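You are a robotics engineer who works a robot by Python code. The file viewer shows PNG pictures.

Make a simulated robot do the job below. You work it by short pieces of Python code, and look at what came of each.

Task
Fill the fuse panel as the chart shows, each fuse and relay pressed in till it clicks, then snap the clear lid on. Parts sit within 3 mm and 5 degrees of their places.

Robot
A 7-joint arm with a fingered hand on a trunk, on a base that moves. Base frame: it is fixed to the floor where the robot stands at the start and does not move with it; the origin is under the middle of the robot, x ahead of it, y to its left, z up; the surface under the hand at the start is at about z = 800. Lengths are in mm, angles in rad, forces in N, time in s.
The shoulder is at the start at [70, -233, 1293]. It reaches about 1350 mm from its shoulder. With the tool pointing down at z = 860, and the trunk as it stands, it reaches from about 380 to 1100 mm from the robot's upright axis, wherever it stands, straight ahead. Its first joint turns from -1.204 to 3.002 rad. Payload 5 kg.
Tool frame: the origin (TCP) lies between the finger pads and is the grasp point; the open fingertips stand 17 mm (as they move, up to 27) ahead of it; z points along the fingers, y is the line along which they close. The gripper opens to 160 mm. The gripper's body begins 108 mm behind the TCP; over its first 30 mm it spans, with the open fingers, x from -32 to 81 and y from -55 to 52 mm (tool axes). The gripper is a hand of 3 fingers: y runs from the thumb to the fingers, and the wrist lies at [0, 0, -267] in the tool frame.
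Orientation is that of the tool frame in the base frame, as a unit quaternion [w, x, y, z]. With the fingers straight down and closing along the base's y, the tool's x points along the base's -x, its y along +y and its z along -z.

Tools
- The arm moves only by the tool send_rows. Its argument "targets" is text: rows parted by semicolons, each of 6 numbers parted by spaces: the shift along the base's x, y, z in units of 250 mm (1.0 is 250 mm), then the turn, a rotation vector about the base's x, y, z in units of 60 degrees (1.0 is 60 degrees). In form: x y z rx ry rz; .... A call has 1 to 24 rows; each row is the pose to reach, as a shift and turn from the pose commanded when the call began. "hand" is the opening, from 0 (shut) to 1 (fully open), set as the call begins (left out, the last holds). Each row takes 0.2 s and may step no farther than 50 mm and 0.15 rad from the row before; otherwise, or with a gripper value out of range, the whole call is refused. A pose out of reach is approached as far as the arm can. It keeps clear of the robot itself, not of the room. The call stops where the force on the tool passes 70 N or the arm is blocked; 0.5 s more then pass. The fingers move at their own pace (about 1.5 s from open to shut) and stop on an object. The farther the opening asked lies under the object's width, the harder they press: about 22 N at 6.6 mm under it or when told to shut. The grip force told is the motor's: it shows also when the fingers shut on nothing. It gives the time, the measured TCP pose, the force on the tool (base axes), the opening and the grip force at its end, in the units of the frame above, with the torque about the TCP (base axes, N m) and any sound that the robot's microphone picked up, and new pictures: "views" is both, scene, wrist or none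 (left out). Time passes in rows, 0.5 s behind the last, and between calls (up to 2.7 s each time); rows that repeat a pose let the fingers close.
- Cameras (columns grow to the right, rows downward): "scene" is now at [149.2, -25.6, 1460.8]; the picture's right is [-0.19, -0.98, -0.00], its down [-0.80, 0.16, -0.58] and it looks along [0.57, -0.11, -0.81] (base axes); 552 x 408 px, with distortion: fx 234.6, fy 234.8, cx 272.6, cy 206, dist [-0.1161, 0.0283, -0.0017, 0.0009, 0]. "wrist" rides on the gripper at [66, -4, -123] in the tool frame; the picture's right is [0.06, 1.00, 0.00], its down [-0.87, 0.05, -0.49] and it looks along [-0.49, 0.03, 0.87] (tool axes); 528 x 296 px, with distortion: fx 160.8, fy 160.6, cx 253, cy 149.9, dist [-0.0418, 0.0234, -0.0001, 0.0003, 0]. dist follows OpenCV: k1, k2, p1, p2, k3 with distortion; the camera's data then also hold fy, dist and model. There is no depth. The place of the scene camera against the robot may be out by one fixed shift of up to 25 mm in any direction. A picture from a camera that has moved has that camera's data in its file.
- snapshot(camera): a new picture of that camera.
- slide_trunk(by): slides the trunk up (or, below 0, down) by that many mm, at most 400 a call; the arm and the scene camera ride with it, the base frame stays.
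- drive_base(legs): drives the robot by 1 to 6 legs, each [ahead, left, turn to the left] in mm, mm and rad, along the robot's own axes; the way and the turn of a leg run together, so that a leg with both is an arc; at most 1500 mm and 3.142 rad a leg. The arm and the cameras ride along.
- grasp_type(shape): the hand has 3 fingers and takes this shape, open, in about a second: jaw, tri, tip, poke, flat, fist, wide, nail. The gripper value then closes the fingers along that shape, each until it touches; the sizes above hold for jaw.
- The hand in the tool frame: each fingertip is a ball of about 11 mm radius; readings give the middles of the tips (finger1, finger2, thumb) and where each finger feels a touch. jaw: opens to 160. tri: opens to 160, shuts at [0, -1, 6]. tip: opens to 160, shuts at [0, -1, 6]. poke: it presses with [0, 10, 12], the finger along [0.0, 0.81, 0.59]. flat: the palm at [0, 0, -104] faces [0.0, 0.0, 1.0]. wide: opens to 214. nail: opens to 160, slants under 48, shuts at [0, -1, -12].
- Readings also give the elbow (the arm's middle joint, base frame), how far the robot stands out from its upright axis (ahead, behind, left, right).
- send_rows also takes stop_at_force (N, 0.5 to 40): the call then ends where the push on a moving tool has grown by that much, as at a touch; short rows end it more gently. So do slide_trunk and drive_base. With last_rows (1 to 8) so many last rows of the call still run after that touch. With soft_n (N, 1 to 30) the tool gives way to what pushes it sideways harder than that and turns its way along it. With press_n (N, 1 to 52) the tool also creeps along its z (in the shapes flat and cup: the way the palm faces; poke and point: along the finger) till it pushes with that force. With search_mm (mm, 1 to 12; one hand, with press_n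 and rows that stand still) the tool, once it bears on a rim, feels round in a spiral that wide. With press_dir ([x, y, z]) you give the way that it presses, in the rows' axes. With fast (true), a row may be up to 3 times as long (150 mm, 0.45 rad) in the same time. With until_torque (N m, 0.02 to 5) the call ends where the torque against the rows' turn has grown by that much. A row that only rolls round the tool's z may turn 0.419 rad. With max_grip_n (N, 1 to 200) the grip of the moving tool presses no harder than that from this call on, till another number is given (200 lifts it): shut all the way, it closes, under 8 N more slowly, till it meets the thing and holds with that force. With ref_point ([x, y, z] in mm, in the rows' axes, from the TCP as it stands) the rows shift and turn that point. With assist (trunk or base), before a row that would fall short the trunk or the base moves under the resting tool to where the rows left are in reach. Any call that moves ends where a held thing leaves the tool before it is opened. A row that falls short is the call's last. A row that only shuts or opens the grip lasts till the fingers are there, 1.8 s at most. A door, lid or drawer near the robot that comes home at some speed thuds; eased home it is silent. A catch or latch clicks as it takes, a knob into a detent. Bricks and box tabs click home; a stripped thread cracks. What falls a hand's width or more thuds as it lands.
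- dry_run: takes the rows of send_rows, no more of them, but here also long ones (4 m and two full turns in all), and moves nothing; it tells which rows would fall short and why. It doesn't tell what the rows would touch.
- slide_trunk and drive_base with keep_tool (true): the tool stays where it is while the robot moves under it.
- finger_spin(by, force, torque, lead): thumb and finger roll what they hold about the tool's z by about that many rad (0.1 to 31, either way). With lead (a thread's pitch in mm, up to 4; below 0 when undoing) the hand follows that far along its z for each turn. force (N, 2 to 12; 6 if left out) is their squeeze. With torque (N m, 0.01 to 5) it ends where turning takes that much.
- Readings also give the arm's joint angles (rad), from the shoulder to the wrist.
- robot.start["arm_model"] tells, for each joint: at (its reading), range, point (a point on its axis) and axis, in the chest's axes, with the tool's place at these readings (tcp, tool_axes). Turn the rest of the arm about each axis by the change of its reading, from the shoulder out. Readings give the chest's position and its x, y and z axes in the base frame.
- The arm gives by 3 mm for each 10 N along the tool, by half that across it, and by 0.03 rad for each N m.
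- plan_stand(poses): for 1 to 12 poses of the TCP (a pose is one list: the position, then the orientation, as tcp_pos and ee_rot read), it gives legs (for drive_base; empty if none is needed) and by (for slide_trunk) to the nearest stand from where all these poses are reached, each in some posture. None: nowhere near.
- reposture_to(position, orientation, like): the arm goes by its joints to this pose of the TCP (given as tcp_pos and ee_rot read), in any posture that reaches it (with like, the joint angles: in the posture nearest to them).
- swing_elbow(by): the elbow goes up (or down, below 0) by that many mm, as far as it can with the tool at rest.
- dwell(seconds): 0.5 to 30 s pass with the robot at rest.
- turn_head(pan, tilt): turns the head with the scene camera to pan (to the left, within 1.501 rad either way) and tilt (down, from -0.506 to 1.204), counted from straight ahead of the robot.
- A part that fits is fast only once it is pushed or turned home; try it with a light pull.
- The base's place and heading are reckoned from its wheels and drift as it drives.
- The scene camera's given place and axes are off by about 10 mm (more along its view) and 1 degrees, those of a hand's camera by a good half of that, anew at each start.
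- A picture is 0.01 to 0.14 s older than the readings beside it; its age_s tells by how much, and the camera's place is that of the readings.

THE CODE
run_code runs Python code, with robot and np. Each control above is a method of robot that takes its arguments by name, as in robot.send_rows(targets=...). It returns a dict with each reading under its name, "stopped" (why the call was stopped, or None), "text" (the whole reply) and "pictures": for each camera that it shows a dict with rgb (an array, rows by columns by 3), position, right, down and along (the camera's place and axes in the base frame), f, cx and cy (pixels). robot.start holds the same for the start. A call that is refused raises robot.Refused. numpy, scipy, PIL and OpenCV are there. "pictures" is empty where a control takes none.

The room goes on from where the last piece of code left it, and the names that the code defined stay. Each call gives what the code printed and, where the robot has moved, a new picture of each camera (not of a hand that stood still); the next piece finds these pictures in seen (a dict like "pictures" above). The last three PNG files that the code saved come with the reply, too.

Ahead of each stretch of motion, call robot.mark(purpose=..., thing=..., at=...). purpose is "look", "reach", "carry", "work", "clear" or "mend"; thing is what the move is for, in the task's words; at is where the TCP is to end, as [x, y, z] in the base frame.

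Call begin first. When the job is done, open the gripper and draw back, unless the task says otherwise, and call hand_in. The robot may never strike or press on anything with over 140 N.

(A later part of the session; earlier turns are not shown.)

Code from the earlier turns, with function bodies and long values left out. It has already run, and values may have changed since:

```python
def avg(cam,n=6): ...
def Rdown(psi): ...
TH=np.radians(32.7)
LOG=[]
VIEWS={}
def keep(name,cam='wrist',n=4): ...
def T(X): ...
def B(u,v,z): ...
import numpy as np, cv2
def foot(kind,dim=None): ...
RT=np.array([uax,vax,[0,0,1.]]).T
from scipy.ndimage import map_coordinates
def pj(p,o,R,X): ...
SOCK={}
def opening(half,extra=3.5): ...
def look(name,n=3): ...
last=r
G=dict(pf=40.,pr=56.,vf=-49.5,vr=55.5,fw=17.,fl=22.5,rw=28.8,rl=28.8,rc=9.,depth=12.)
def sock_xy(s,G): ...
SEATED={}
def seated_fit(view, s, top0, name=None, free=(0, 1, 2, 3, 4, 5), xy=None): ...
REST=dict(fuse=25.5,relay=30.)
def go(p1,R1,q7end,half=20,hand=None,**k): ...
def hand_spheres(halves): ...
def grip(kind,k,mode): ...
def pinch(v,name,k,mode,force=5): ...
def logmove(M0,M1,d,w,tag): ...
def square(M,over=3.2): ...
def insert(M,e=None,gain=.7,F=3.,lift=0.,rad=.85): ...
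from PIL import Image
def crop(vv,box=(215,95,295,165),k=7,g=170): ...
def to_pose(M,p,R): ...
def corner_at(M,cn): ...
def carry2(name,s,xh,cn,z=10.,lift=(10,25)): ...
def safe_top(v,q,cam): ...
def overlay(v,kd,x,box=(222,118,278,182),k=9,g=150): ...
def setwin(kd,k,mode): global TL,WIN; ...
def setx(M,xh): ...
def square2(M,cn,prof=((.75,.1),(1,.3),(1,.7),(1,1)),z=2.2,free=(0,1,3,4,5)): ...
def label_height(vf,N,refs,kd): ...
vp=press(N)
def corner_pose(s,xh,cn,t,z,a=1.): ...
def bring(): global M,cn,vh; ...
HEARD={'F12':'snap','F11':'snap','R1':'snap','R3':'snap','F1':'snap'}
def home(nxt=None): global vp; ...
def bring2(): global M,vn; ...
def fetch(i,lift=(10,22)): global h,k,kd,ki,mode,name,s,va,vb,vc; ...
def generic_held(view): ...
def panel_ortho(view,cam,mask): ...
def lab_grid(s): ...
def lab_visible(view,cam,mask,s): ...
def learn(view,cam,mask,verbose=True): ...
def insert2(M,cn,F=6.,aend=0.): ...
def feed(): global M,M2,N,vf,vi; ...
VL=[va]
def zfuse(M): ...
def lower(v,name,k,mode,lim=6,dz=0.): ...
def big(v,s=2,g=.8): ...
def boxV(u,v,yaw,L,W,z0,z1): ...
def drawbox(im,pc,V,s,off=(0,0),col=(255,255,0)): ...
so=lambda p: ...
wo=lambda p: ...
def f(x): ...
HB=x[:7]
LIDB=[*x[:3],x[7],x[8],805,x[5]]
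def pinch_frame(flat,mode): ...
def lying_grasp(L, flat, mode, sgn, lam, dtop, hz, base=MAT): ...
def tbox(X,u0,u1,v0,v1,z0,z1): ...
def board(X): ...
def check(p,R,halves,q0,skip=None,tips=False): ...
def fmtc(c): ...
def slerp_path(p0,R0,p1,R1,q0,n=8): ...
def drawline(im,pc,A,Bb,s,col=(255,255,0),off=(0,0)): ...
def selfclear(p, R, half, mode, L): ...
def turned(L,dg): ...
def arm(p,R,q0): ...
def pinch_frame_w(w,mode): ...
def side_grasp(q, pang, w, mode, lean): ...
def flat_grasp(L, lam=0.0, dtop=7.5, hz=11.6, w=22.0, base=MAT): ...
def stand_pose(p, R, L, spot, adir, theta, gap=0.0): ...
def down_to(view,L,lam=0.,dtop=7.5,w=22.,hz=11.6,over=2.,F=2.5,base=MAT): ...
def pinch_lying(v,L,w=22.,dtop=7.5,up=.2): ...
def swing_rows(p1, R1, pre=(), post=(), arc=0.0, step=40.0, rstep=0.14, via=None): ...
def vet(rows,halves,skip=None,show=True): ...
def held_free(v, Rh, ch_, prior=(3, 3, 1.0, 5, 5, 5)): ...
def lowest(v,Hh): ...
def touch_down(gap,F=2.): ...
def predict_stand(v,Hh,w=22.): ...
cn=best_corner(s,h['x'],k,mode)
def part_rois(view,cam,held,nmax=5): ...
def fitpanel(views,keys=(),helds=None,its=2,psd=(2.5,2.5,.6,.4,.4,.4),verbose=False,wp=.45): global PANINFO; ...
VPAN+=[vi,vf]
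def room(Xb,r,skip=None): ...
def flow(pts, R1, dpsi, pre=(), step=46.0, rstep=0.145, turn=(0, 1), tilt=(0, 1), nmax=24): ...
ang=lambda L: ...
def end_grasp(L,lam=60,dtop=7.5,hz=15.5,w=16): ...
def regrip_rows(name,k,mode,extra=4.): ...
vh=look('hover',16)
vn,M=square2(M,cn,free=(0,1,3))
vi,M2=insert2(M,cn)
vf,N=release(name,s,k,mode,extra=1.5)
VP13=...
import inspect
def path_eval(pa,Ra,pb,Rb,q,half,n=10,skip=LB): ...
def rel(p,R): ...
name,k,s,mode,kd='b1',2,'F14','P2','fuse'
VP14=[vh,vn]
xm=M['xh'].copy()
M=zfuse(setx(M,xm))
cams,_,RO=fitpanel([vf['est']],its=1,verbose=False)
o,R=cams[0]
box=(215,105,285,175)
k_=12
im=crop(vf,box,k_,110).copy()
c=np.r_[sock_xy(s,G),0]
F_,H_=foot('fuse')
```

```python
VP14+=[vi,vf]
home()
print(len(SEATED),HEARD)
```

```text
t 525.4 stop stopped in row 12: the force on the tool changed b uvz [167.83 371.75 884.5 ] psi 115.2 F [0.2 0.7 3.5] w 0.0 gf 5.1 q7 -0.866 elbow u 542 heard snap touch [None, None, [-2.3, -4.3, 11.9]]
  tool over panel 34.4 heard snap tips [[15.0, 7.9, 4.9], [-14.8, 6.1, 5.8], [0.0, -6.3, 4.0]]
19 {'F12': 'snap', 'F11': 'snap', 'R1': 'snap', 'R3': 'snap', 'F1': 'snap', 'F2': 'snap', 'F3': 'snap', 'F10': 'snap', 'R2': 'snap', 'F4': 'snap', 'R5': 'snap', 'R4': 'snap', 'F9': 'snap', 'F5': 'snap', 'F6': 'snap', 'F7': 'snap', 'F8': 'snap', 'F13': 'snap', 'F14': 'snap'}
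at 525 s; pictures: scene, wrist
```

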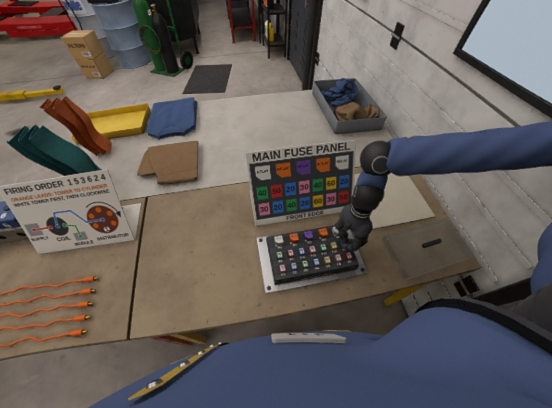

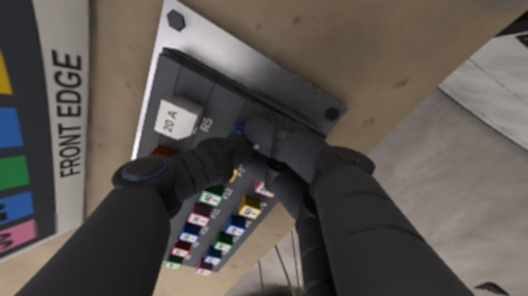

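```python
VP14+=[vp]
print(type(VL),type(VPAN),type(VIEWS),len(VIEWS));print(HB,LIDB);print(G)
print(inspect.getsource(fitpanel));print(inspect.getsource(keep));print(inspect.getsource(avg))
print({k_:np.round(sock_xy(k_,G),1).tolist() for k_ in SOCK})
try: print(list(VIEWS.keys())[:200])
except Exception as e: print(e)
```

```text
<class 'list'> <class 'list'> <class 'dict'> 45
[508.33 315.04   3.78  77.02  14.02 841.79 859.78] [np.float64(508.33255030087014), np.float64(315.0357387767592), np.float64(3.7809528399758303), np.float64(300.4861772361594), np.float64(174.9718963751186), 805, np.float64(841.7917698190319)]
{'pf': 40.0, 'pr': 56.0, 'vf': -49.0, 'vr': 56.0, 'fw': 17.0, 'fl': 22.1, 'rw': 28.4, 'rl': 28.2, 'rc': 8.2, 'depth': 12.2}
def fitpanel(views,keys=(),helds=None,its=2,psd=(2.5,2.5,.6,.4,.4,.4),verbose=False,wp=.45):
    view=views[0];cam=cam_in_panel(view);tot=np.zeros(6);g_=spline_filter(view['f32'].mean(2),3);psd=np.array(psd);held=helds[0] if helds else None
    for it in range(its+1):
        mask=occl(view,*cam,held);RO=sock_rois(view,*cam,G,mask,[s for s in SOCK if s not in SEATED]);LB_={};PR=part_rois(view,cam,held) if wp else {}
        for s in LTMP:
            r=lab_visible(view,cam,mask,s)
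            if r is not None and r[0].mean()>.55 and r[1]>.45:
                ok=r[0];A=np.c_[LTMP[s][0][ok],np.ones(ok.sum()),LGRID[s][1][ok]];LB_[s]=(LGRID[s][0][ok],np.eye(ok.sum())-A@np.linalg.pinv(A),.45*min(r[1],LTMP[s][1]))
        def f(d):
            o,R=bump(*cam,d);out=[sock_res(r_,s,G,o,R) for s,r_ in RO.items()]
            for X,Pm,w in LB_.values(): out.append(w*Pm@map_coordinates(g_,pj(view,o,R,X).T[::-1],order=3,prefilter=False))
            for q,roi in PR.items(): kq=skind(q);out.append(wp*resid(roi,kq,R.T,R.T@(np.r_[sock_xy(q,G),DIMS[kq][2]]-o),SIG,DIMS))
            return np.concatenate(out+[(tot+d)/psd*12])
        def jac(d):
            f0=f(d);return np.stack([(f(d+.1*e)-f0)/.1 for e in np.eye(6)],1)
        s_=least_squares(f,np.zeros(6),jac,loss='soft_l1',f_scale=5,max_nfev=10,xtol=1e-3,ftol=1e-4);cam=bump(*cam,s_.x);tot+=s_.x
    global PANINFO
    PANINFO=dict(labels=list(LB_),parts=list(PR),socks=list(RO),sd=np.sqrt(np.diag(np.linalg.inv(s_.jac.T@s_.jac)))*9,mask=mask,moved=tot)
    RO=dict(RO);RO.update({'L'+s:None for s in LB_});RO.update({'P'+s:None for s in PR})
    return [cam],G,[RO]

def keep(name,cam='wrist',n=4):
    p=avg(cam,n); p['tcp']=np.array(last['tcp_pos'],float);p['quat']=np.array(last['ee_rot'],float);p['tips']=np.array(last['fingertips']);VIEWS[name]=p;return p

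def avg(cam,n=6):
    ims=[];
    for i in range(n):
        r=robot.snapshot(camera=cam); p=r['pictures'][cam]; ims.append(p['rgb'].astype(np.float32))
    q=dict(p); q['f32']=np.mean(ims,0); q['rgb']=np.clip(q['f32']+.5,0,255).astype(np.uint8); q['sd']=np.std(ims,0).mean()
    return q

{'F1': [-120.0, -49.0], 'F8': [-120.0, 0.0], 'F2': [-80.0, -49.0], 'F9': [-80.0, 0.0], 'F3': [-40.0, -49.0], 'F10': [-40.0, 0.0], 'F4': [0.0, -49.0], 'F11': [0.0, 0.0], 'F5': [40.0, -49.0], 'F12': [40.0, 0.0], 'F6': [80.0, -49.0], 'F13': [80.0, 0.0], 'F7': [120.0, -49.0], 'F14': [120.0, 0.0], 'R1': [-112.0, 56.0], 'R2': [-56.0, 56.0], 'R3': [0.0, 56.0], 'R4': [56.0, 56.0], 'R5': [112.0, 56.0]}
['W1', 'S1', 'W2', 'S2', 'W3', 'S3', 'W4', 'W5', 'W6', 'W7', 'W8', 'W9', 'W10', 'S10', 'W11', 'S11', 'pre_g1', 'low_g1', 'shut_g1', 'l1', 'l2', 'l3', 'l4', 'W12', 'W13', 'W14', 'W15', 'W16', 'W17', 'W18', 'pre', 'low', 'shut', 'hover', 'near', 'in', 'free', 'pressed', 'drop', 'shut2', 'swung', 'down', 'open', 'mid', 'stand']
at 525 s; pictures: none, as the robot has not moved
```

```python
def camline(im,v,cam,A,Bb,s,off,col):
    o,R=cam;X=np.array(A,float)+(np.array(Bb,float)-A)*np.linspace(0,1,80)[:,None];c=(X-o)@R;ok=(c[:,2]>15)&(np.hypot(c[:,0],c[:,1])<2.1*c[:,2])
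    if ok.sum()>1: cv2.polylines(im,[np.round(((pj(v,o,R,X[ok])-off+.5)*s-.5)*16).astype(np.int32)],False,col,1,cv2.LINE_AA,4)
def rect(im,v,cam,x0,x1,y0,y1,z,s,off=(0,0),col=(255,255,0)):
    P=[(x0,y0,z),(x1,y0,z),(x1,y1,z),(x0,y1,z)]
    for i in range(4): camline(im,v,cam,P[i],P[(i+1)%4],s,np.array(off),col)
def zoom(v,box,s,g=255,p=.7):
    im=v['f32'] if 'f32' in v else v['rgb'].astype(np.float32)
    c=im[box[1]:box[3],box[0]:box[2]];c=cv2.resize(c,None,fx=s,fy=s,interpolation=cv2.INTER_CUBIC);return np.ascontiguousarray((np.clip(c/g,0,1)**p*255).astype(np.uint8))
PV=[]
for v in VP14:
    PV.append((v,fitpanel([v['est']],its=1)[0][0]));print(PV[-1][1][0])
for nm,(v,cam) in zip('ab',(PV[0],PV[3])):
    box=(120,0,400,200);im=zoom(v,box,5,150);Image.fromarray(im).save(nm+'.png')
print([ (type(x), x.keys() if hasattr(x,'keys') else len(x)) for x in VPAN],[ (type(x)) for x in VL])
```

```text
Traceback (most recent call last):
  File "code234", line 13, in <module>
    PV.append((v,fitpanel([v['est']],its=1)[0][0]));print(PV[-1][1][0])
                 ~~~~~~~~^^^^^^^^^^^^^^^^^^
  File "code184", line 30, in fitpanel
    s_=least_squares(f,np.zeros(6),jac,loss='soft_l1',f_scale=5,max_nfev=10,xtol=1e-3,ftol=1e-4);cam=bump(*cam,s_.x);tot+=s_.x
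  File "code184", line 26, in f
    for q,roi in PR.items(): kq=skind(q);out.append(wp*resid(roi,kq,R.T,R.T@(np.r_[sock_xy(q,G),DIMS[kq][2]]-o),SIG,DIMS))
                                                       ~~~~~^^^^^^^^^^^^^^^^^^^^^^^^^^^^^^^^^^^^^^^^^^^^^^^^^^^^^^^^^^^^^
  File "code69", line 9, in resid
    L,D,sil=part_layers(roi,kind,Rcp,tcp_,dim)
            ~~~~~~~~~~~^^^^^^^^^^^^^^^^^^^^^^^
TypeError: rect() missing 5 required positional arguments: 'x1', 'y0', 'y1', 'z', and 's'
at 525 s; pictures: none, as the robot has not moved
```

```python
import linecache,re,ast
prect=rect;pzoom=zoom
found={}
for i in range(0,234):
    L_=linecache.getlines('code%d'%i)
    if not L_: continue
    src=''.join(L_)
    for nm in ('rect','zoom','camline','PV'):
        if re.search(r'(def %s\(|(^|[;\n ])%s ?=)'%(nm,nm),src): found.setdefault(nm,[]).append(i)
print(found)
for nm in ('rect','zoom','camline'):
  for i in found.get(nm,[]):
    src=''.join(linecache.getlines('code%d'%i))
    for node in ast.parse(src).body:
        seg=ast.get_source_segment(src,node)
        if (isinstance(node,ast.FunctionDef) and node.name==nm) or (isinstance(node,ast.Assign) and seg.startswith(nm)): print(i,seg)
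```

```text
{'rect': [16]}
at 525 s; pictures: none, as the robot has not moved
```

```python
def rect(x0,x1,y0,y1,z=0): return np.array([[x0,y0,z],[x1,y0,z],[x1,y1,z],[x0,y1,z]],float)
import types
def names(co): 
    s_=set(co.co_names)
    for c_ in co.co_consts:
        if isinstance(c_,types.CodeType): s_|=names(c_)
    return s_
USED={}
for n_,f_ in list(globals().items()):
    if isinstance(f_,types.FunctionType) and f_.__globals__ is globals():
        for x in names(f_.__code__): USED.setdefault(x,[]).append(n_)
for x in ('zoom','camline','PV','rect','rel','a','n','cs','o','R','c','box','im','F_','H_','P','q','xm','q0','qs','pt','S_','X','d','dy','y0','m','half'): print(x,USED.get(x))
PV=[]
for v in VP14:
    PV.append((v,fitpanel([v['est']],its=1)[0][0]));print(PV[-1][1][0])
for nm,(v,cam) in zip('ab',(PV[0],PV[3])):
    im=pzoom(v,(120,0,400,200),5,150);Image.fromarray(im).save(nm+'.png')
print([ (type(x), list(x.keys()) if hasattr(x,'keys') else len(x)) for x in VPAN],[ (type(x)) for x in VL])
```

```text
zoom None
camline ['prect']
PV None
rect ['part_faces', 'sock_layers', 'sock_rois']
rel None
a None
n None
cs None
o ['onx', 'planeview']
R ['onx', 'planeview']
c None
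box ['setup', 'sock_rois', 'top_height', 'part_rois']
im None
F_ None
H_ None
P None
q None
xm None
q0 None
qs None
pt None
S_ None
X None
d None
dy None
y0 None
m None
half None
[194.17  19.23 148.15]
[195.29  21.58 137.75]
[179.96  31.83 136.03]
[179.93  32.33 155.52]
[178.    25.58 144.97]
[(<class 'dict'>, ['position', 'right', 'down', 'along', 'f', 'cx', 'cy', 'fy', 'dist', 'model', 'age_s', 'rgb', 'f32', 'sd', 'tcp', 'quat', 'tips', 'est', 'block']), (<class 'dict'>, ['position', 'right', 'down', 'along', 'f', 'cx', 'cy', 'fy', 'dist', 'model', 'age_s', 'rgb', 'f32', 'sd', 'tcp', 'quat', 'tips', 'est', 'block']), (<class 'dict'>, ['position', 'right', 'down', 'along', 'f', 'cx', 'cy', 'fy', 'dist', 'model', 'age_s', 'rgb', 'f32', 'sd', 'tcp', 'quat', 'tips', 'est', 'block']), (<class 'dict'>, ['position', 'right', 'down', 'along', 'f', 'cx', 'cy', 'fy', 'dist', 'model', 'age_s', 'rgb', 'f32', 'sd', 'tcp', 'quat', 'tips', 'est'])] [<class 'dict'>, <class 'dict'>, <class 'dict'>, <class 'dict'>]
at 525 s; pictures: a.png, b.png
```

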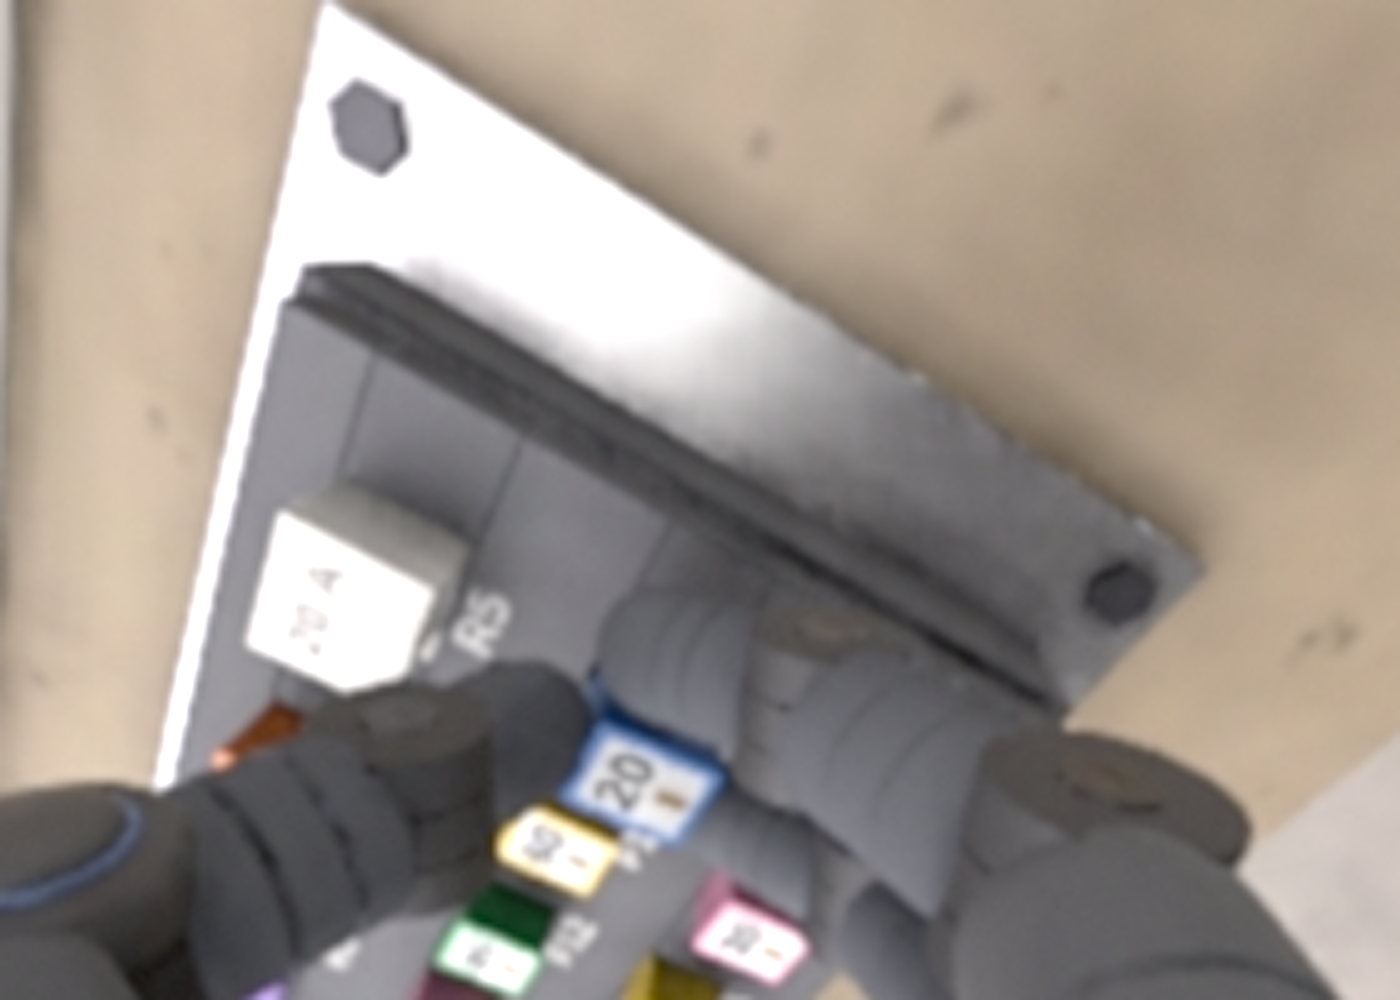

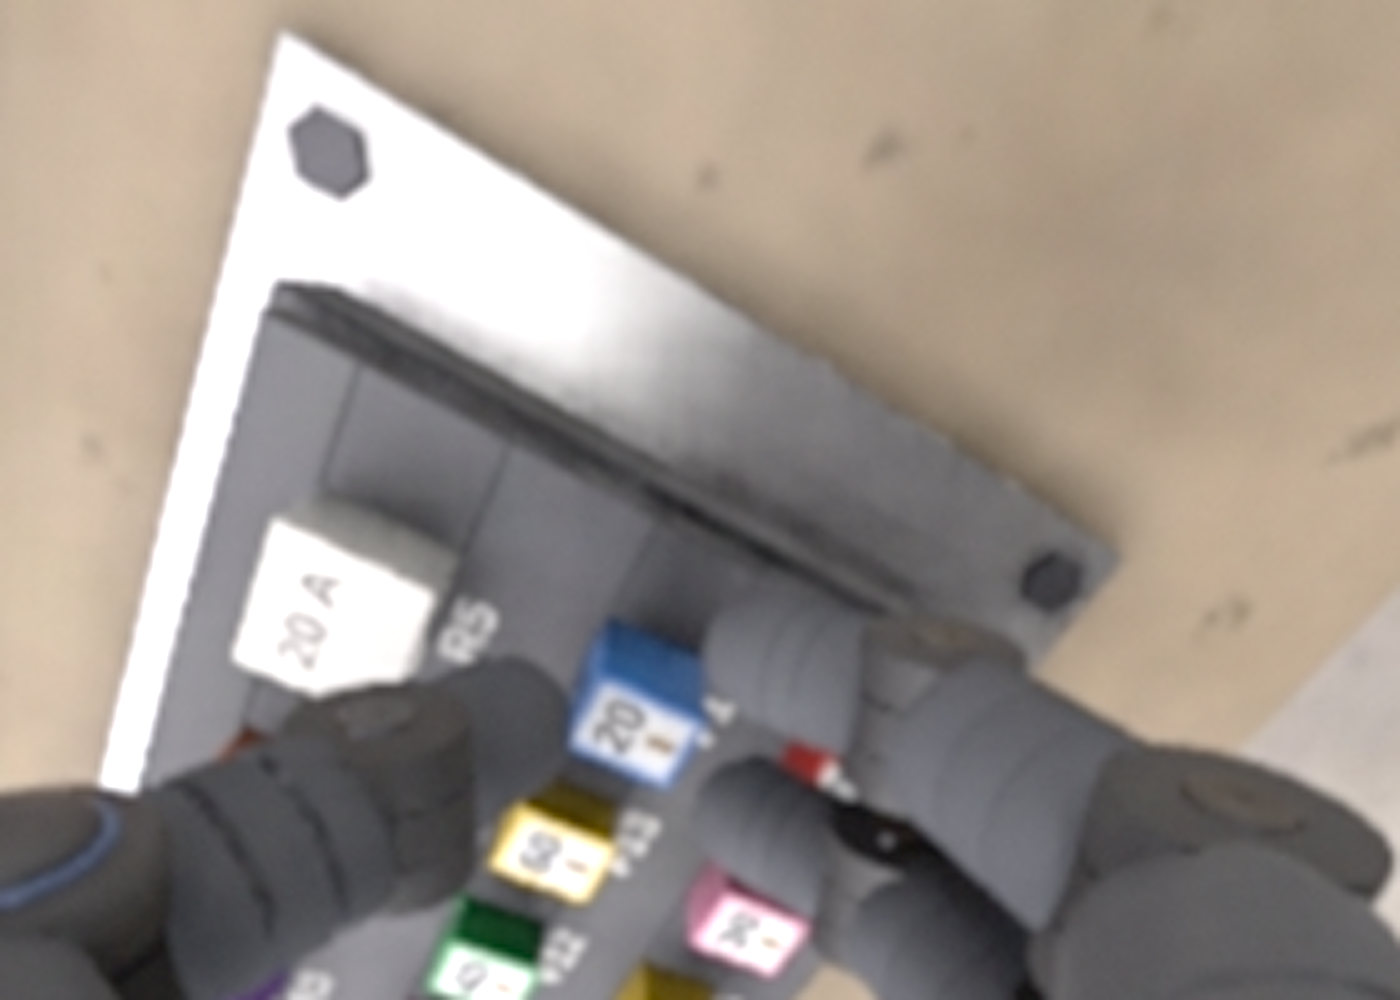

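```python
def rectify(v,cam,x0,x1,y0,y1,z,s,g=150,p=.7,grid=10):
    o,R=cam;xs=x0+(np.arange(int((x1-x0)*s))+.5)/s;ys=y1-(np.arange(int((y1-y0)*s))+.5)/s;Xg,Yg=np.meshgrid(xs,ys);X=np.c_[Xg.ravel(),Yg.ravel(),np.full(Xg.size,z)]
    c=(X-o)@R;ok=(c[:,2]>10)&(np.hypot(c[:,0],c[:,1])<2.2*c[:,2]);uv=pj(v,o,R,X).astype(np.float32);uv[~ok]=-10
    src=v['f32'] if 'f32' in v else v['rgb'].astype(np.float32)
    im=cv2.remap(src.astype(np.float32),uv[:,0].reshape(Xg.shape),uv[:,1].reshape(Xg.shape),cv2.INTER_CUBIC);im=np.ascontiguousarray((np.clip(im/g,0,1)**p*255).astype(np.uint8))
    if grid:
        for x in np.arange(np.ceil(x0/grid)*grid,x1,grid):
            for y in np.arange(np.ceil(y0/grid)*grid,y1,grid): cv2.circle(im,(int((x-x0)*s),int((y1-y)*s)),1 if (x%50 or y%50) else 3,(255,255,0),-1)
    return im
for v in VPAN+VP13:
    PV.append((v,fitpanel([v['est']],its=1)[0][0]));print(PV[-1][1][0],PANINFO['moved'].round(1),PANINFO['sd'].round(2))
ims=[rectify(v,cam,-180,180,-110,120,0,1.9) for v,cam in PV]
Image.fromarray(np.vstack([np.hstack(ims[0:2]),np.hstack([ims[3],ims[9]])])).save('a.png')
Image.fromarray(np.vstack([np.hstack(ims[5:7]),np.hstack(ims[7:9])])).save('b.png')
```

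```text
[-164.21  -23.93  160.71] [-1.   1.3 -0.   0.  -0.2  0.2] [0.1  0.09 0.15 0.09 0.26 0.19]
[-161.92  -26.9   153.69] [-1.   1.2 -0.   0.  -0.1  0.1] [0.1  0.09 0.13 0.09 0.16 0.16]
[-178.97  -36.35  135.9 ] [-0.8  1.1  0.   0.  -0.1  0. ] [0.12 0.08 0.13 0.1  0.15 0.13]
[-180.58  -35.2   155.51] [-1.8  1.5 -0.8 -0.  -0.   0.1] [0.13 0.09 0.21 0.09 0.1  0.16]
[115.83 -61.18 155.34] [-1.4  0.4 -0.5  0.1 -0.9  0.2] [0.06 0.04 0.14 0.21 0.36 0.14]
[117.76 -58.66 136.02] [-0.6  1.4  0.4  0.  -1.4  0. ] [0.04 0.03 0.09 0.09 0.27 0.1 ]
at 525 s; pictures: a.png, b.png
```

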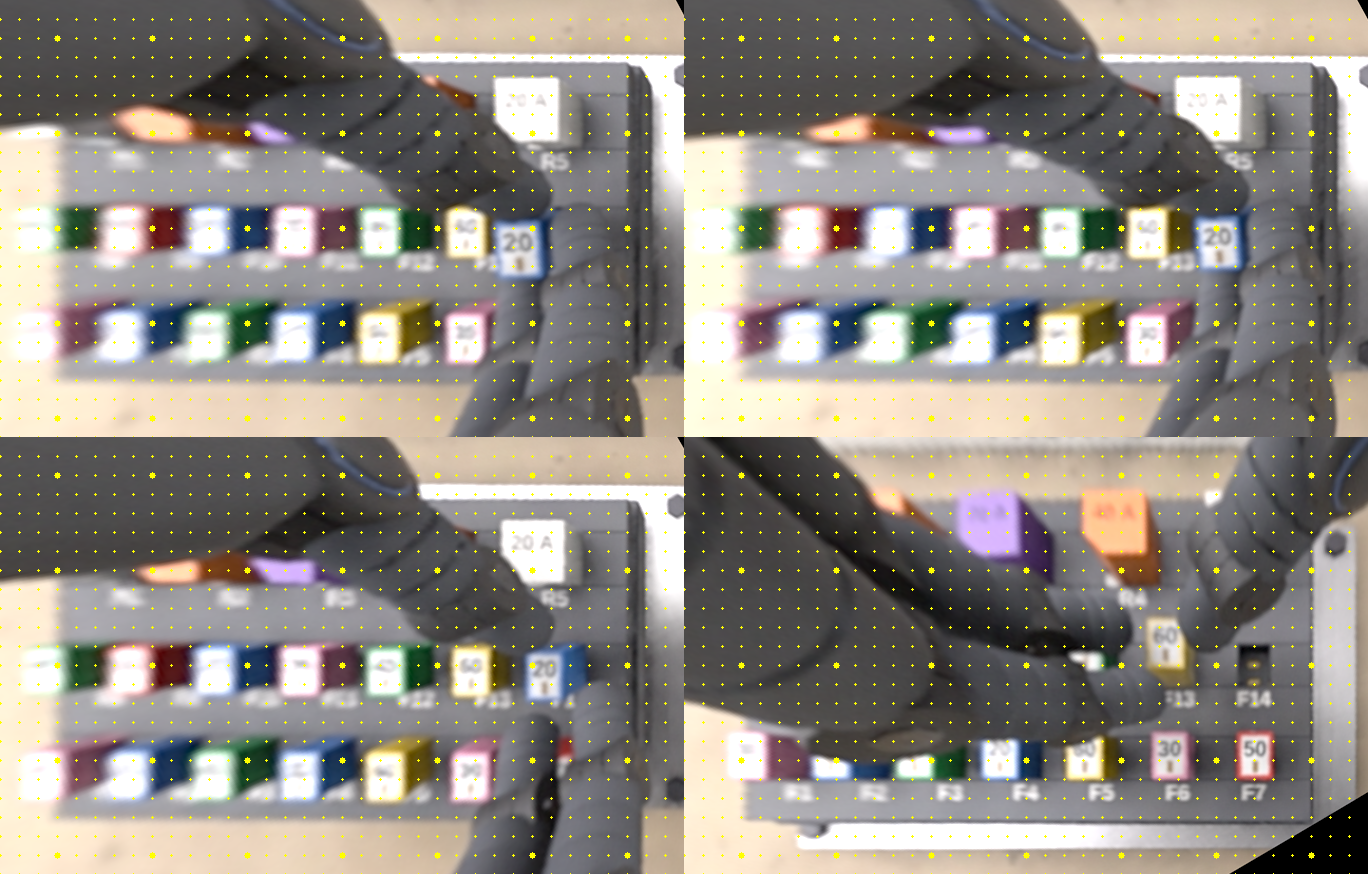

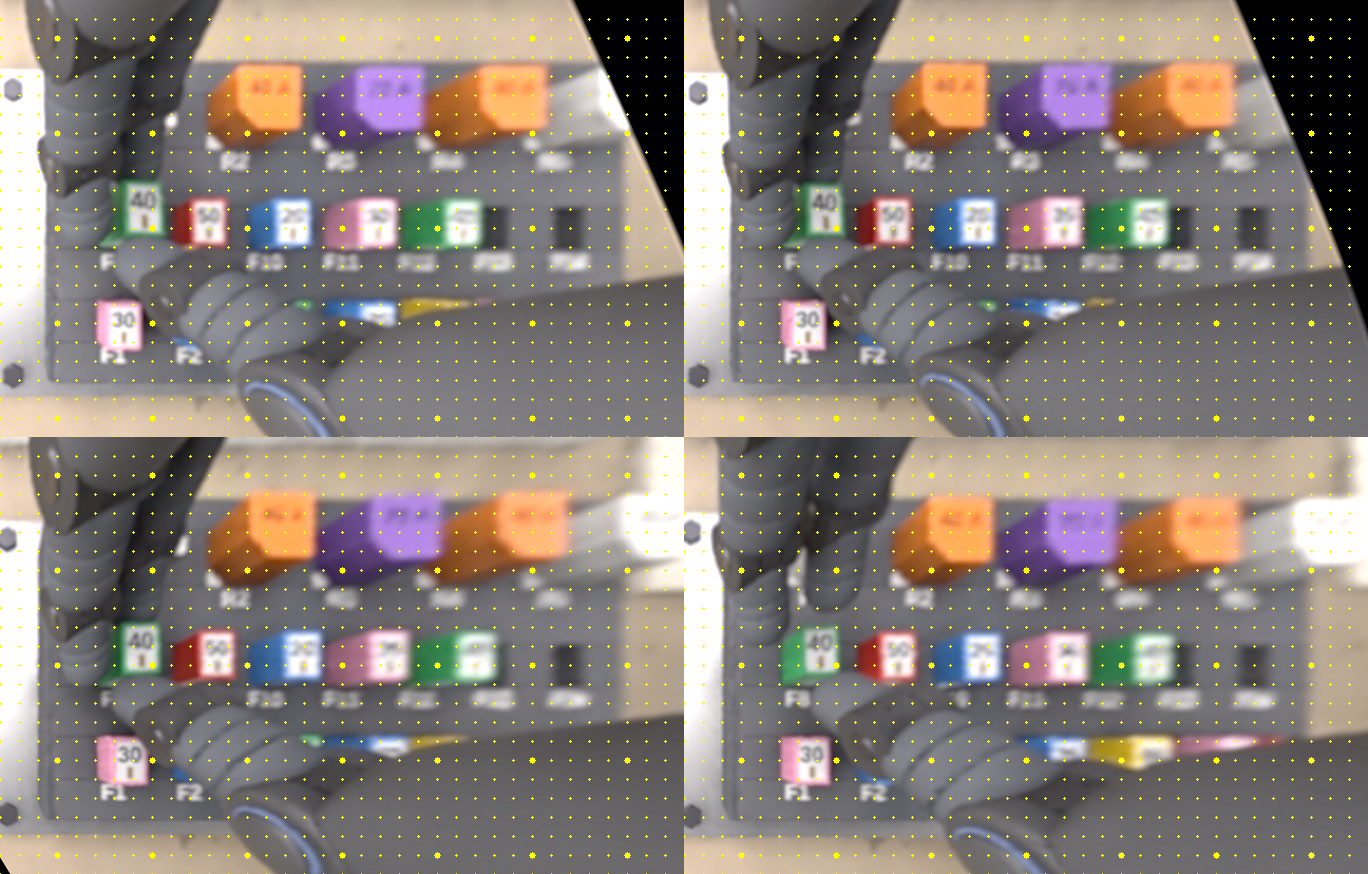

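```python
def profile(v,cam,A,Bb,nrm,rng,z=0,n=60):
    o,R=cam;ts=np.arange(rng[0],rng[1],.1);P=np.array(A,float)+(np.array(Bb,float)-A)*np.linspace(0,1,n)[:,None]
    X=(P[None]+ts[:,None,None]*np.array(nrm,float)).reshape(-1,2);X=np.c_[X,np.full(len(X),z)];uv=pj(v,o,R,X)
    g=map_coordinates(v['f32'].mean(2),uv.T[::-1],order=3).reshape(len(ts),n).mean(1);return ts,g
from scipy.ndimage import gaussian_filter1d
from scipy.signal import find_peaks
def edges(*a,**k):
    ts,g=profile(*a,**k);d=gaussian_filter1d(g,3,order=1)*10;pk,_=find_peaks(np.abs(d),height=1.2);return [(round(ts[i],1),round(d[i],1)) for i in pk]
for i in (0,1,2,3,4):
    v,cam=PV[i];print(i,'right',edges(v,cam,(0,35),(0,75),(1,0),(142,168)),'back',edges(v,cam,(105,0),(145,0),(0,1),(82,96)),'front',edges(v,cam,(-20,0),(50,0),(0,1),(-90,-74)))
for i in (5,6,7,8):
    v,cam=PV[i];print(i,'left',edges(v,cam,(0,-70),(0,-25),(1,0),(-168,-142)),'back',edges(v,cam,(-88,0),(-72,0),(0,1),(82,96)),'front',edges(v,cam,(-145,0),(-90,0),(0,1),(-92,-74)))
for i in (9,10):
    v,cam=PV[i];print(i,'right',edges(v,cam,(0,-70),(0,30),(1,0),(142,168)),'front',edges(v,cam,(40,0),(140,0),(0,1),(-92,-74)),'back',edges(v,cam,(12,0),(18,0),(0,1),(82,96)))
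```

```text
0 right [(np.float64(150.3), np.float32(-14.0)), (np.float64(156.0), np.float32(-2.2)), (np.float64(157.9), np.float32(4.6)), (np.float64(161.2), np.float32(-3.2)), (np.float64(163.5), np.float32(39.2)), (np.float64(167.2), np.float32(12.3))] back [(np.float64(85.1), np.float32(-2.1)), (np.float64(87.6), np.float32(62.4)), (np.float64(90.8), np.float32(-55.0)), (np.float64(93.5), np.float32(3.0))] front [(np.float64(-82.2), np.float32(-10.4))]
1 right [(np.float64(150.2), np.float32(-14.6)), (np.float64(154.5), np.float32(1.5)), (np.float64(156.4), np.float32(-2.4)), (np.float64(158.1), np.float32(4.3)), (np.float64(161.9), np.float32(-3.0)), (np.float64(164.2), np.float32(41.6)), (np.float64(167.3), np.float32(12.4))] back [(np.float64(85.3), np.float32(-2.4)), (np.float64(87.6), np.float32(64.6)), (np.float64(90.1), np.float32(-55.6)), (np.float64(92.6), np.float32(3.3))] front [(np.float64(-81.8), np.float32(-10.3))]
2 right [(np.float64(150.0), np.float32(-14.0)), (np.float64(152.2), np.float32(-2.3)), (np.float64(154.9), np.float32(-2.4)), (np.float64(156.6), np.float32(7.9)), (np.float64(158.5), np.float32(-3.5)), (np.float64(160.5), np.float32(42.2)), (np.float64(164.1), np.float32(14.2))] back [(np.float64(85.3), np.float32(-2.6)), (np.float64(87.4), np.float32(81.7)), (np.float64(92.2), np.float32(-72.8)), (np.float64(94.4), np.float32(3.2))] front [(np.float64(-81.8), np.float32(-11.4)), (np.float64(-74.6), np.float32(4.4))]
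3 right [(np.float64(150.1), np.float32(-12.9)), (np.float64(154.2), np.float32(-1.9)), (np.float64(156.2), np.float32(7.0)), (np.float64(159.8), np.float32(36.8)), (np.float64(163.9), np.float32(11.4))] back [(np.float64(85.1), np.float32(-2.6)), (np.float64(87.4), np.float32(70.5)), (np.float64(90.1), np.float32(-2.1)), (np.float64(94.3), np.float32(-62.0))] front [(np.float64(-82.1), np.float32(-9.4))]
4 right [(np.float64(150.2), np.float32(-15.3)), (np.float64(154.7), np.float32(-2.4)), (np.float64(156.4), np.float32(7.7)), (np.float64(157.8), np.float32(-1.8)), (np.float64(159.7), np.float32(43.1)), (np.float64(163.4), np.float32(13.5))] back [(np.float64(85.4), np.float32(-2.5)), (np.float64(87.6), np.float32(78.0)), (np.float64(91.7), np.float32(-69.7)), (np.float64(93.9), np.float32(3.7))] front [(np.float64(-82.3), np.float32(-10.9))]
5 left [(np.float64(-167.4), np.float32(-1.5)), (np.float64(-160.7), np.float32(-3.0)), (np.float64(-156.3), np.float32(-24.0)), (np.float64(-153.4), np.float32(-2.8)), (np.float64(-150.9), np.float32(4.1))] back [(np.float64(84.0), np.float32(-1.3)), (np.float64(87.5), np.float32(5.0)), (np.float64(94.2), np.float32(-3.8))] front [(np.float64(-91.4), np.float32(-2.2)), (np.float64(-88.6), np.float32(-6.4)), (np.float64(-85.6), np.float32(-1.2)), (np.float64(-82.0), np.float32(-8.2))]
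6 left [(np.float64(-167.4), np.float32(-1.6)), (np.float64(-160.0), np.float32(-2.4)), (np.float64(-155.8), np.float32(-25.7)), (np.float64(-153.1), np.float32(-1.9)), (np.float64(-150.6), np.float32(3.4))] back [(np.float64(83.9), np.float32(-2.0)), (np.float64(87.7), np.float32(7.3)), (np.float64(91.9), np.float32(-3.7)), (np.float64(95.2), np.float32(-2.5))] front [(np.float64(-91.3), np.float32(-2.2)), (np.float64(-88.5), np.float32(-7.5)), (np.float64(-82.1), np.float32(-6.1)), (np.float64(-80.3), np.float32(1.3))]
7 left [(np.float64(-165.2), np.float32(-2.5)), (np.float64(-163.6), np.float32(-3.7)), (np.float64(-160.1), np.float32(-24.7)), (np.float64(-158.0), np.float32(1.9)), (np.float64(-154.7), np.float32(-4.0)), (np.float64(-152.3), np.float32(2.5))] back [(np.float64(82.8), np.float32(-1.2)), (np.float64(87.2), np.float32(3.2)), (np.float64(92.6), np.float32(-2.8)), (np.float64(95.2), np.float32(-2.9))] front [(np.float64(-91.4), np.float32(-2.2)), (np.float64(-89.2), np.float32(-6.8)), (np.float64(-84.9), np.float32(-2.1)), (np.float64(-82.2), np.float32(-5.8)), (np.float64(-80.5), np.float32(1.6))]
8 left [(np.float64(-163.8), np.float32(-3.2)), (np.float64(-159.9), np.float32(-22.8)), (np.float64(-157.5), np.float32(1.6)), (np.float64(-154.5), np.float32(-3.1)), (np.float64(-151.0), np.float32(2.6))] back [] front [(np.float64(-90.7), np.float32(-7.4)), (np.float64(-85.2), np.float32(-2.0)), (np.float64(-82.4), np.float32(-3.7)), (np.float64(-80.5), np.float32(1.6))]
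9 right [(np.float64(149.2), np.float32(-6.9)), (np.float64(151.1), np.float32(27.0)), (np.float64(155.2), np.float32(3.2)), (np.float64(161.8), np.float32(1.7))] front [(np.float64(-84.0), np.float32(-32.3)), (np.float64(-81.9), np.float32(13.2))] back [(np.float64(87.0), np.float32(9.8))]
10 right [(np.float64(149.3), np.float32(-6.7)), (np.float64(151.0), np.float32(30.4)), (np.float64(154.8), np.float32(3.4)), (np.float64(160.9), np.float32(2.0)), (np.float64(162.8), np.float32(-1.3)), (np.float64(165.6), np.float32(-1.5))] front [(np.float64(-91.3), np.float32(1.9)), (np.float64(-90.4), np.float32(1.7)), (np.float64(-89.3), np.float32(1.3)), (np.float64(-88.4), np.float32(1.9)), (np.float64(-87.4), np.float32(1.2)), (np.float64(-83.6), np.float32(-39.7)), (np.float64(-81.8), np.float32(15.1))] back [(np.float64(87.2), np.float32(11.0)), (np.float64(94.8), np.float32(-1.4))]
at 525 s; pictures: none, as the robot has not moved
```

```python
ims=[]
for v in VL:
    pc=v['est'];im=big(v,1.3);print(T(pc['position']))
    drawbox(im,pc,boxV(*LIDB),1.3);drawbox(im,pc,boxV(*HB),1.3,col=(0,255,255));ims.append(im)
Image.fromarray(np.vstack([np.hstack(ims[:2]),np.hstack(ims[2:])])).save('a.png')
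vS=avg('scene',12);Image.fromarray(pzoom(vS,(370,200,490,300),10,200,.9)).save('b.png')
Image.fromarray(pzoom(vS,(235,135,385,305),7,230,.8)).save('c.png')
```

```text
[558.53 545.4  978.26]
[558.64 546.24 953.46]
[567.   538.83 975.14]
[568.67 539.25 949.95]
at 525 s; pictures: a.png, b.png, c.png
```

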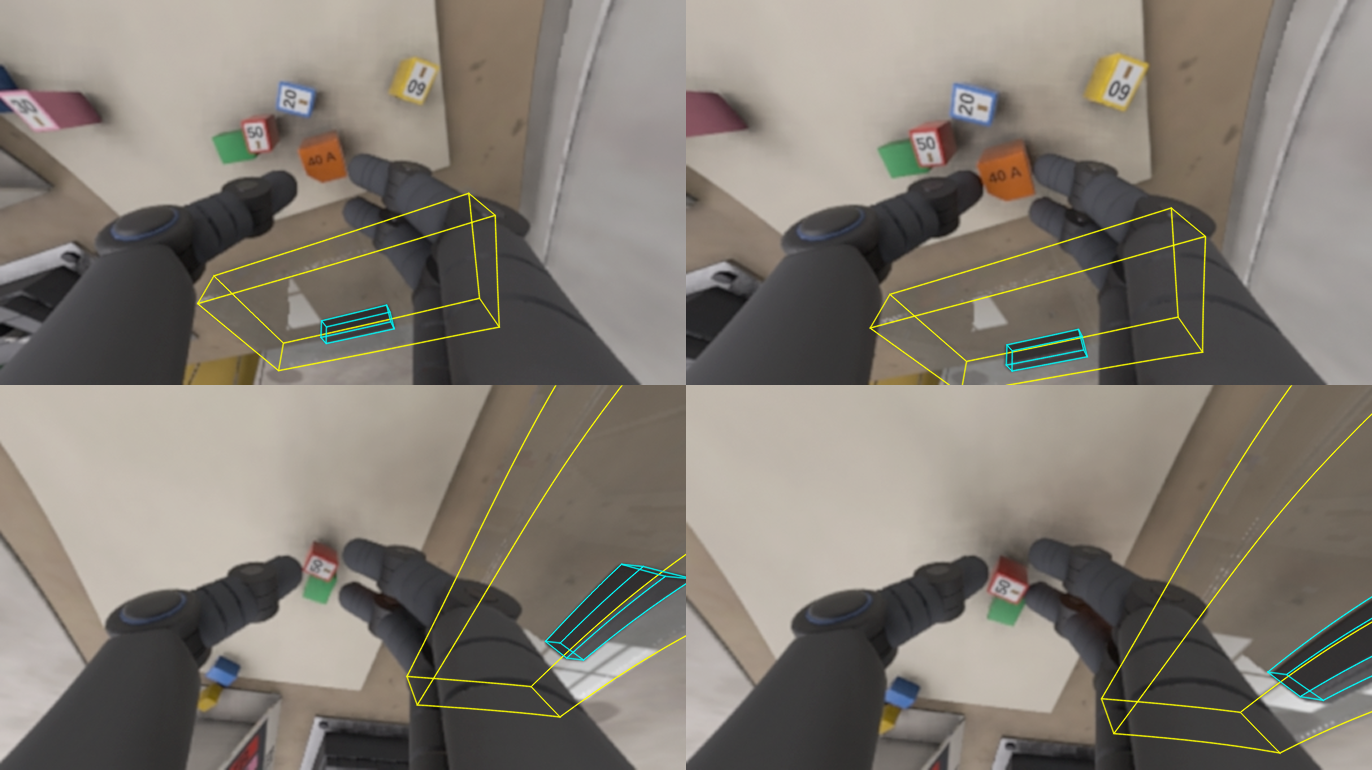

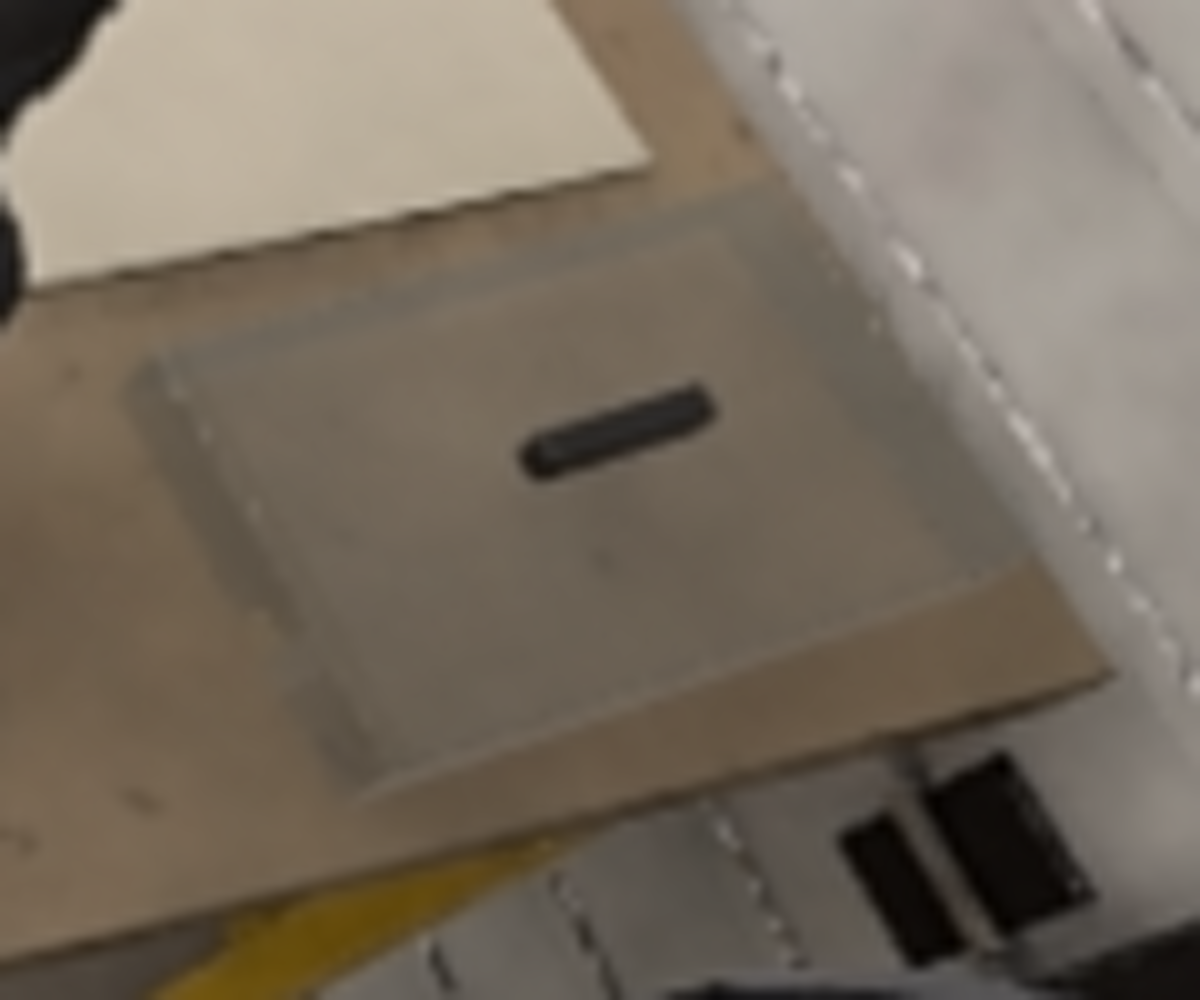

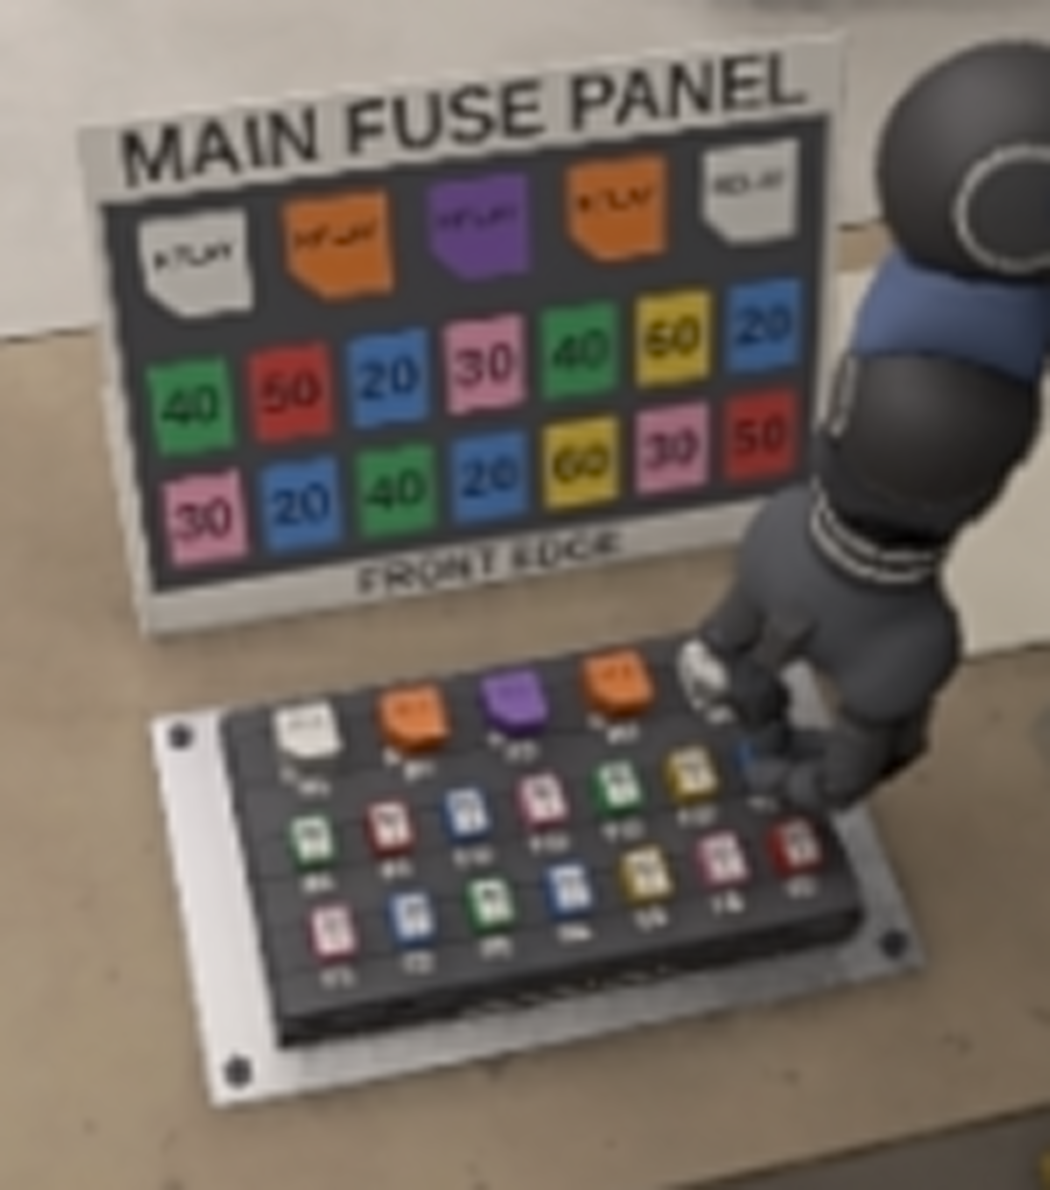

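```python
q0=np.array(last['joint angles'])
Rl=Rdown(np.radians(90+HB[2])+TH).as_matrix();print(RT.T@Rl)
for P_ in ((508,315,862),(508,315,920),(400,340,950),(250,360,950),(45,376,950),(45,376,900)):
    c_=check(B(*P_),Rl,[25]*3,q0);print(P_,c_['q'].round(2),c_['elbow'].round(),c_['mg'].min().round(2),round(c_['err'],2),{a:round(b) for a,b in c_['d'].items() if b<60})
E=np.array([[*T(np.array(l['tcp_pos'])),*T(np.array(l['elbow']))] for l in LOG if 'elbow' in l]);o_=np.argsort(-E[:,3])[:8];print(E[o_].round())
print(last.keys())
```

```text
[[ 1.    0.07  0.  ]
 [ 0.07 -1.    0.  ]
 [ 0.    0.   -1.  ]]
(508, 315, 862) [ 0.44  1.65 -1.11  1.96 -0.91 -0.17 -1.35] [ 622.   -1. 1485.] 0.55 0.0 {'table': 41, 'lid': -4}
(508, 315, 920) [ 0.28  1.74 -0.92  2.03 -0.93 -0.11 -1.31] [ 618.   -7. 1536.] 0.49 0.0 {'lid': 37}
(400, 340, 950) [ 0.57  1.61 -1.    2.18 -1.2  -0.21 -1.08] [ 622.   13. 1468.] 0.27 0.0 {}
(250, 360, 950) [ 1.46  1.34 -1.88  2.32 -1.27 -0.3  -0.68] [ 597.  148. 1436.] 0.19 0.0 {}
(45, 376, 950) [ 1.64  0.81 -2.13  2.38 -1.17 -0.33 -0.13] [ 437.  400. 1476.] 0.13 0.0 {'panel': 56}
(45, 376, 900) [ 1.52  0.81 -2.1   2.32 -1.16 -0.4  -0.19] [ 439.  396. 1424.] 0.2 0.0 {'panel': 6}
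[[ 533.  489.  868.  604.  134. 1456.]
 [ 452.  625.  843.  603.   94. 1375.]
 [ 451.  627.  832.  602.   97. 1372.]
 [ 452.  627.  834.  602.   97. 1372.]
 [ 534.  489.  843.  602.  140. 1448.]
 [ 535.  489.  843.  602.  140. 1448.]
 [ 597.  528.  865.  595.  158. 1453.]
 [ 459.  524.  854.  594.  162. 1436.]]
dict_keys(['stopped', 'text', 't', 'tcp_pos', 'ee_rot', 'force', 'ft_torque', 'gripper_width', 'finger_force', 'shape', 'fingertips', 'touch', 'joint angles', 'elbow', "joints allow a turn about the tool's z of", 'trunk travel left (down, up)', 'robot x, y, heading', 'stands out', 'chest position', 'chest axes', 'head pan, tilt', 'heard', 'stopped in row 12', 'pictures'])
at 525 s; pictures: none, as the robot has not moved
```

```python
robot.mark(purpose='reach',thing='clear lid (its handle)',at=B(HB[0],HB[1],862).tolist())
go(B(HB[0]+2,HB[1],900),Rl,.3,half=27,hand=opening(18,9),zc=916,lift=(10,24))
vL1=look('lid_hover',10);pc=vL1['est'];print(last['fingertips'],last['joint angles'])
im=big(vL1,2.6);Image.fromarray(im).save('a.png')
drawbox(im,pc,boxV(*LIDB),2.6);drawbox(im,pc,boxV(*HB),2.6,col=(0,255,255));Image.fromarray(im).save('b.png')
```

```text
transit rows 15 turn -21 chart clearance 148 bulge 0
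t 529.0 stop  uvz [509.82 314.94 899.88] psi 93.7 F [-0.1 -0.4 -0.2] w 32.1 gf 0.0 q7 -1.34 elbow u 623 heard None touch None
[[15.1, 27.1, 6.5], [-15.0, 27.2, 6.4], [-0.4, -27.4, 4.9]] [1.309, 1.679, -1.826, 2.009, -1.094, -0.199, -1.34]
at 529 s; pictures: scene, wrist, a.png, b.png
```

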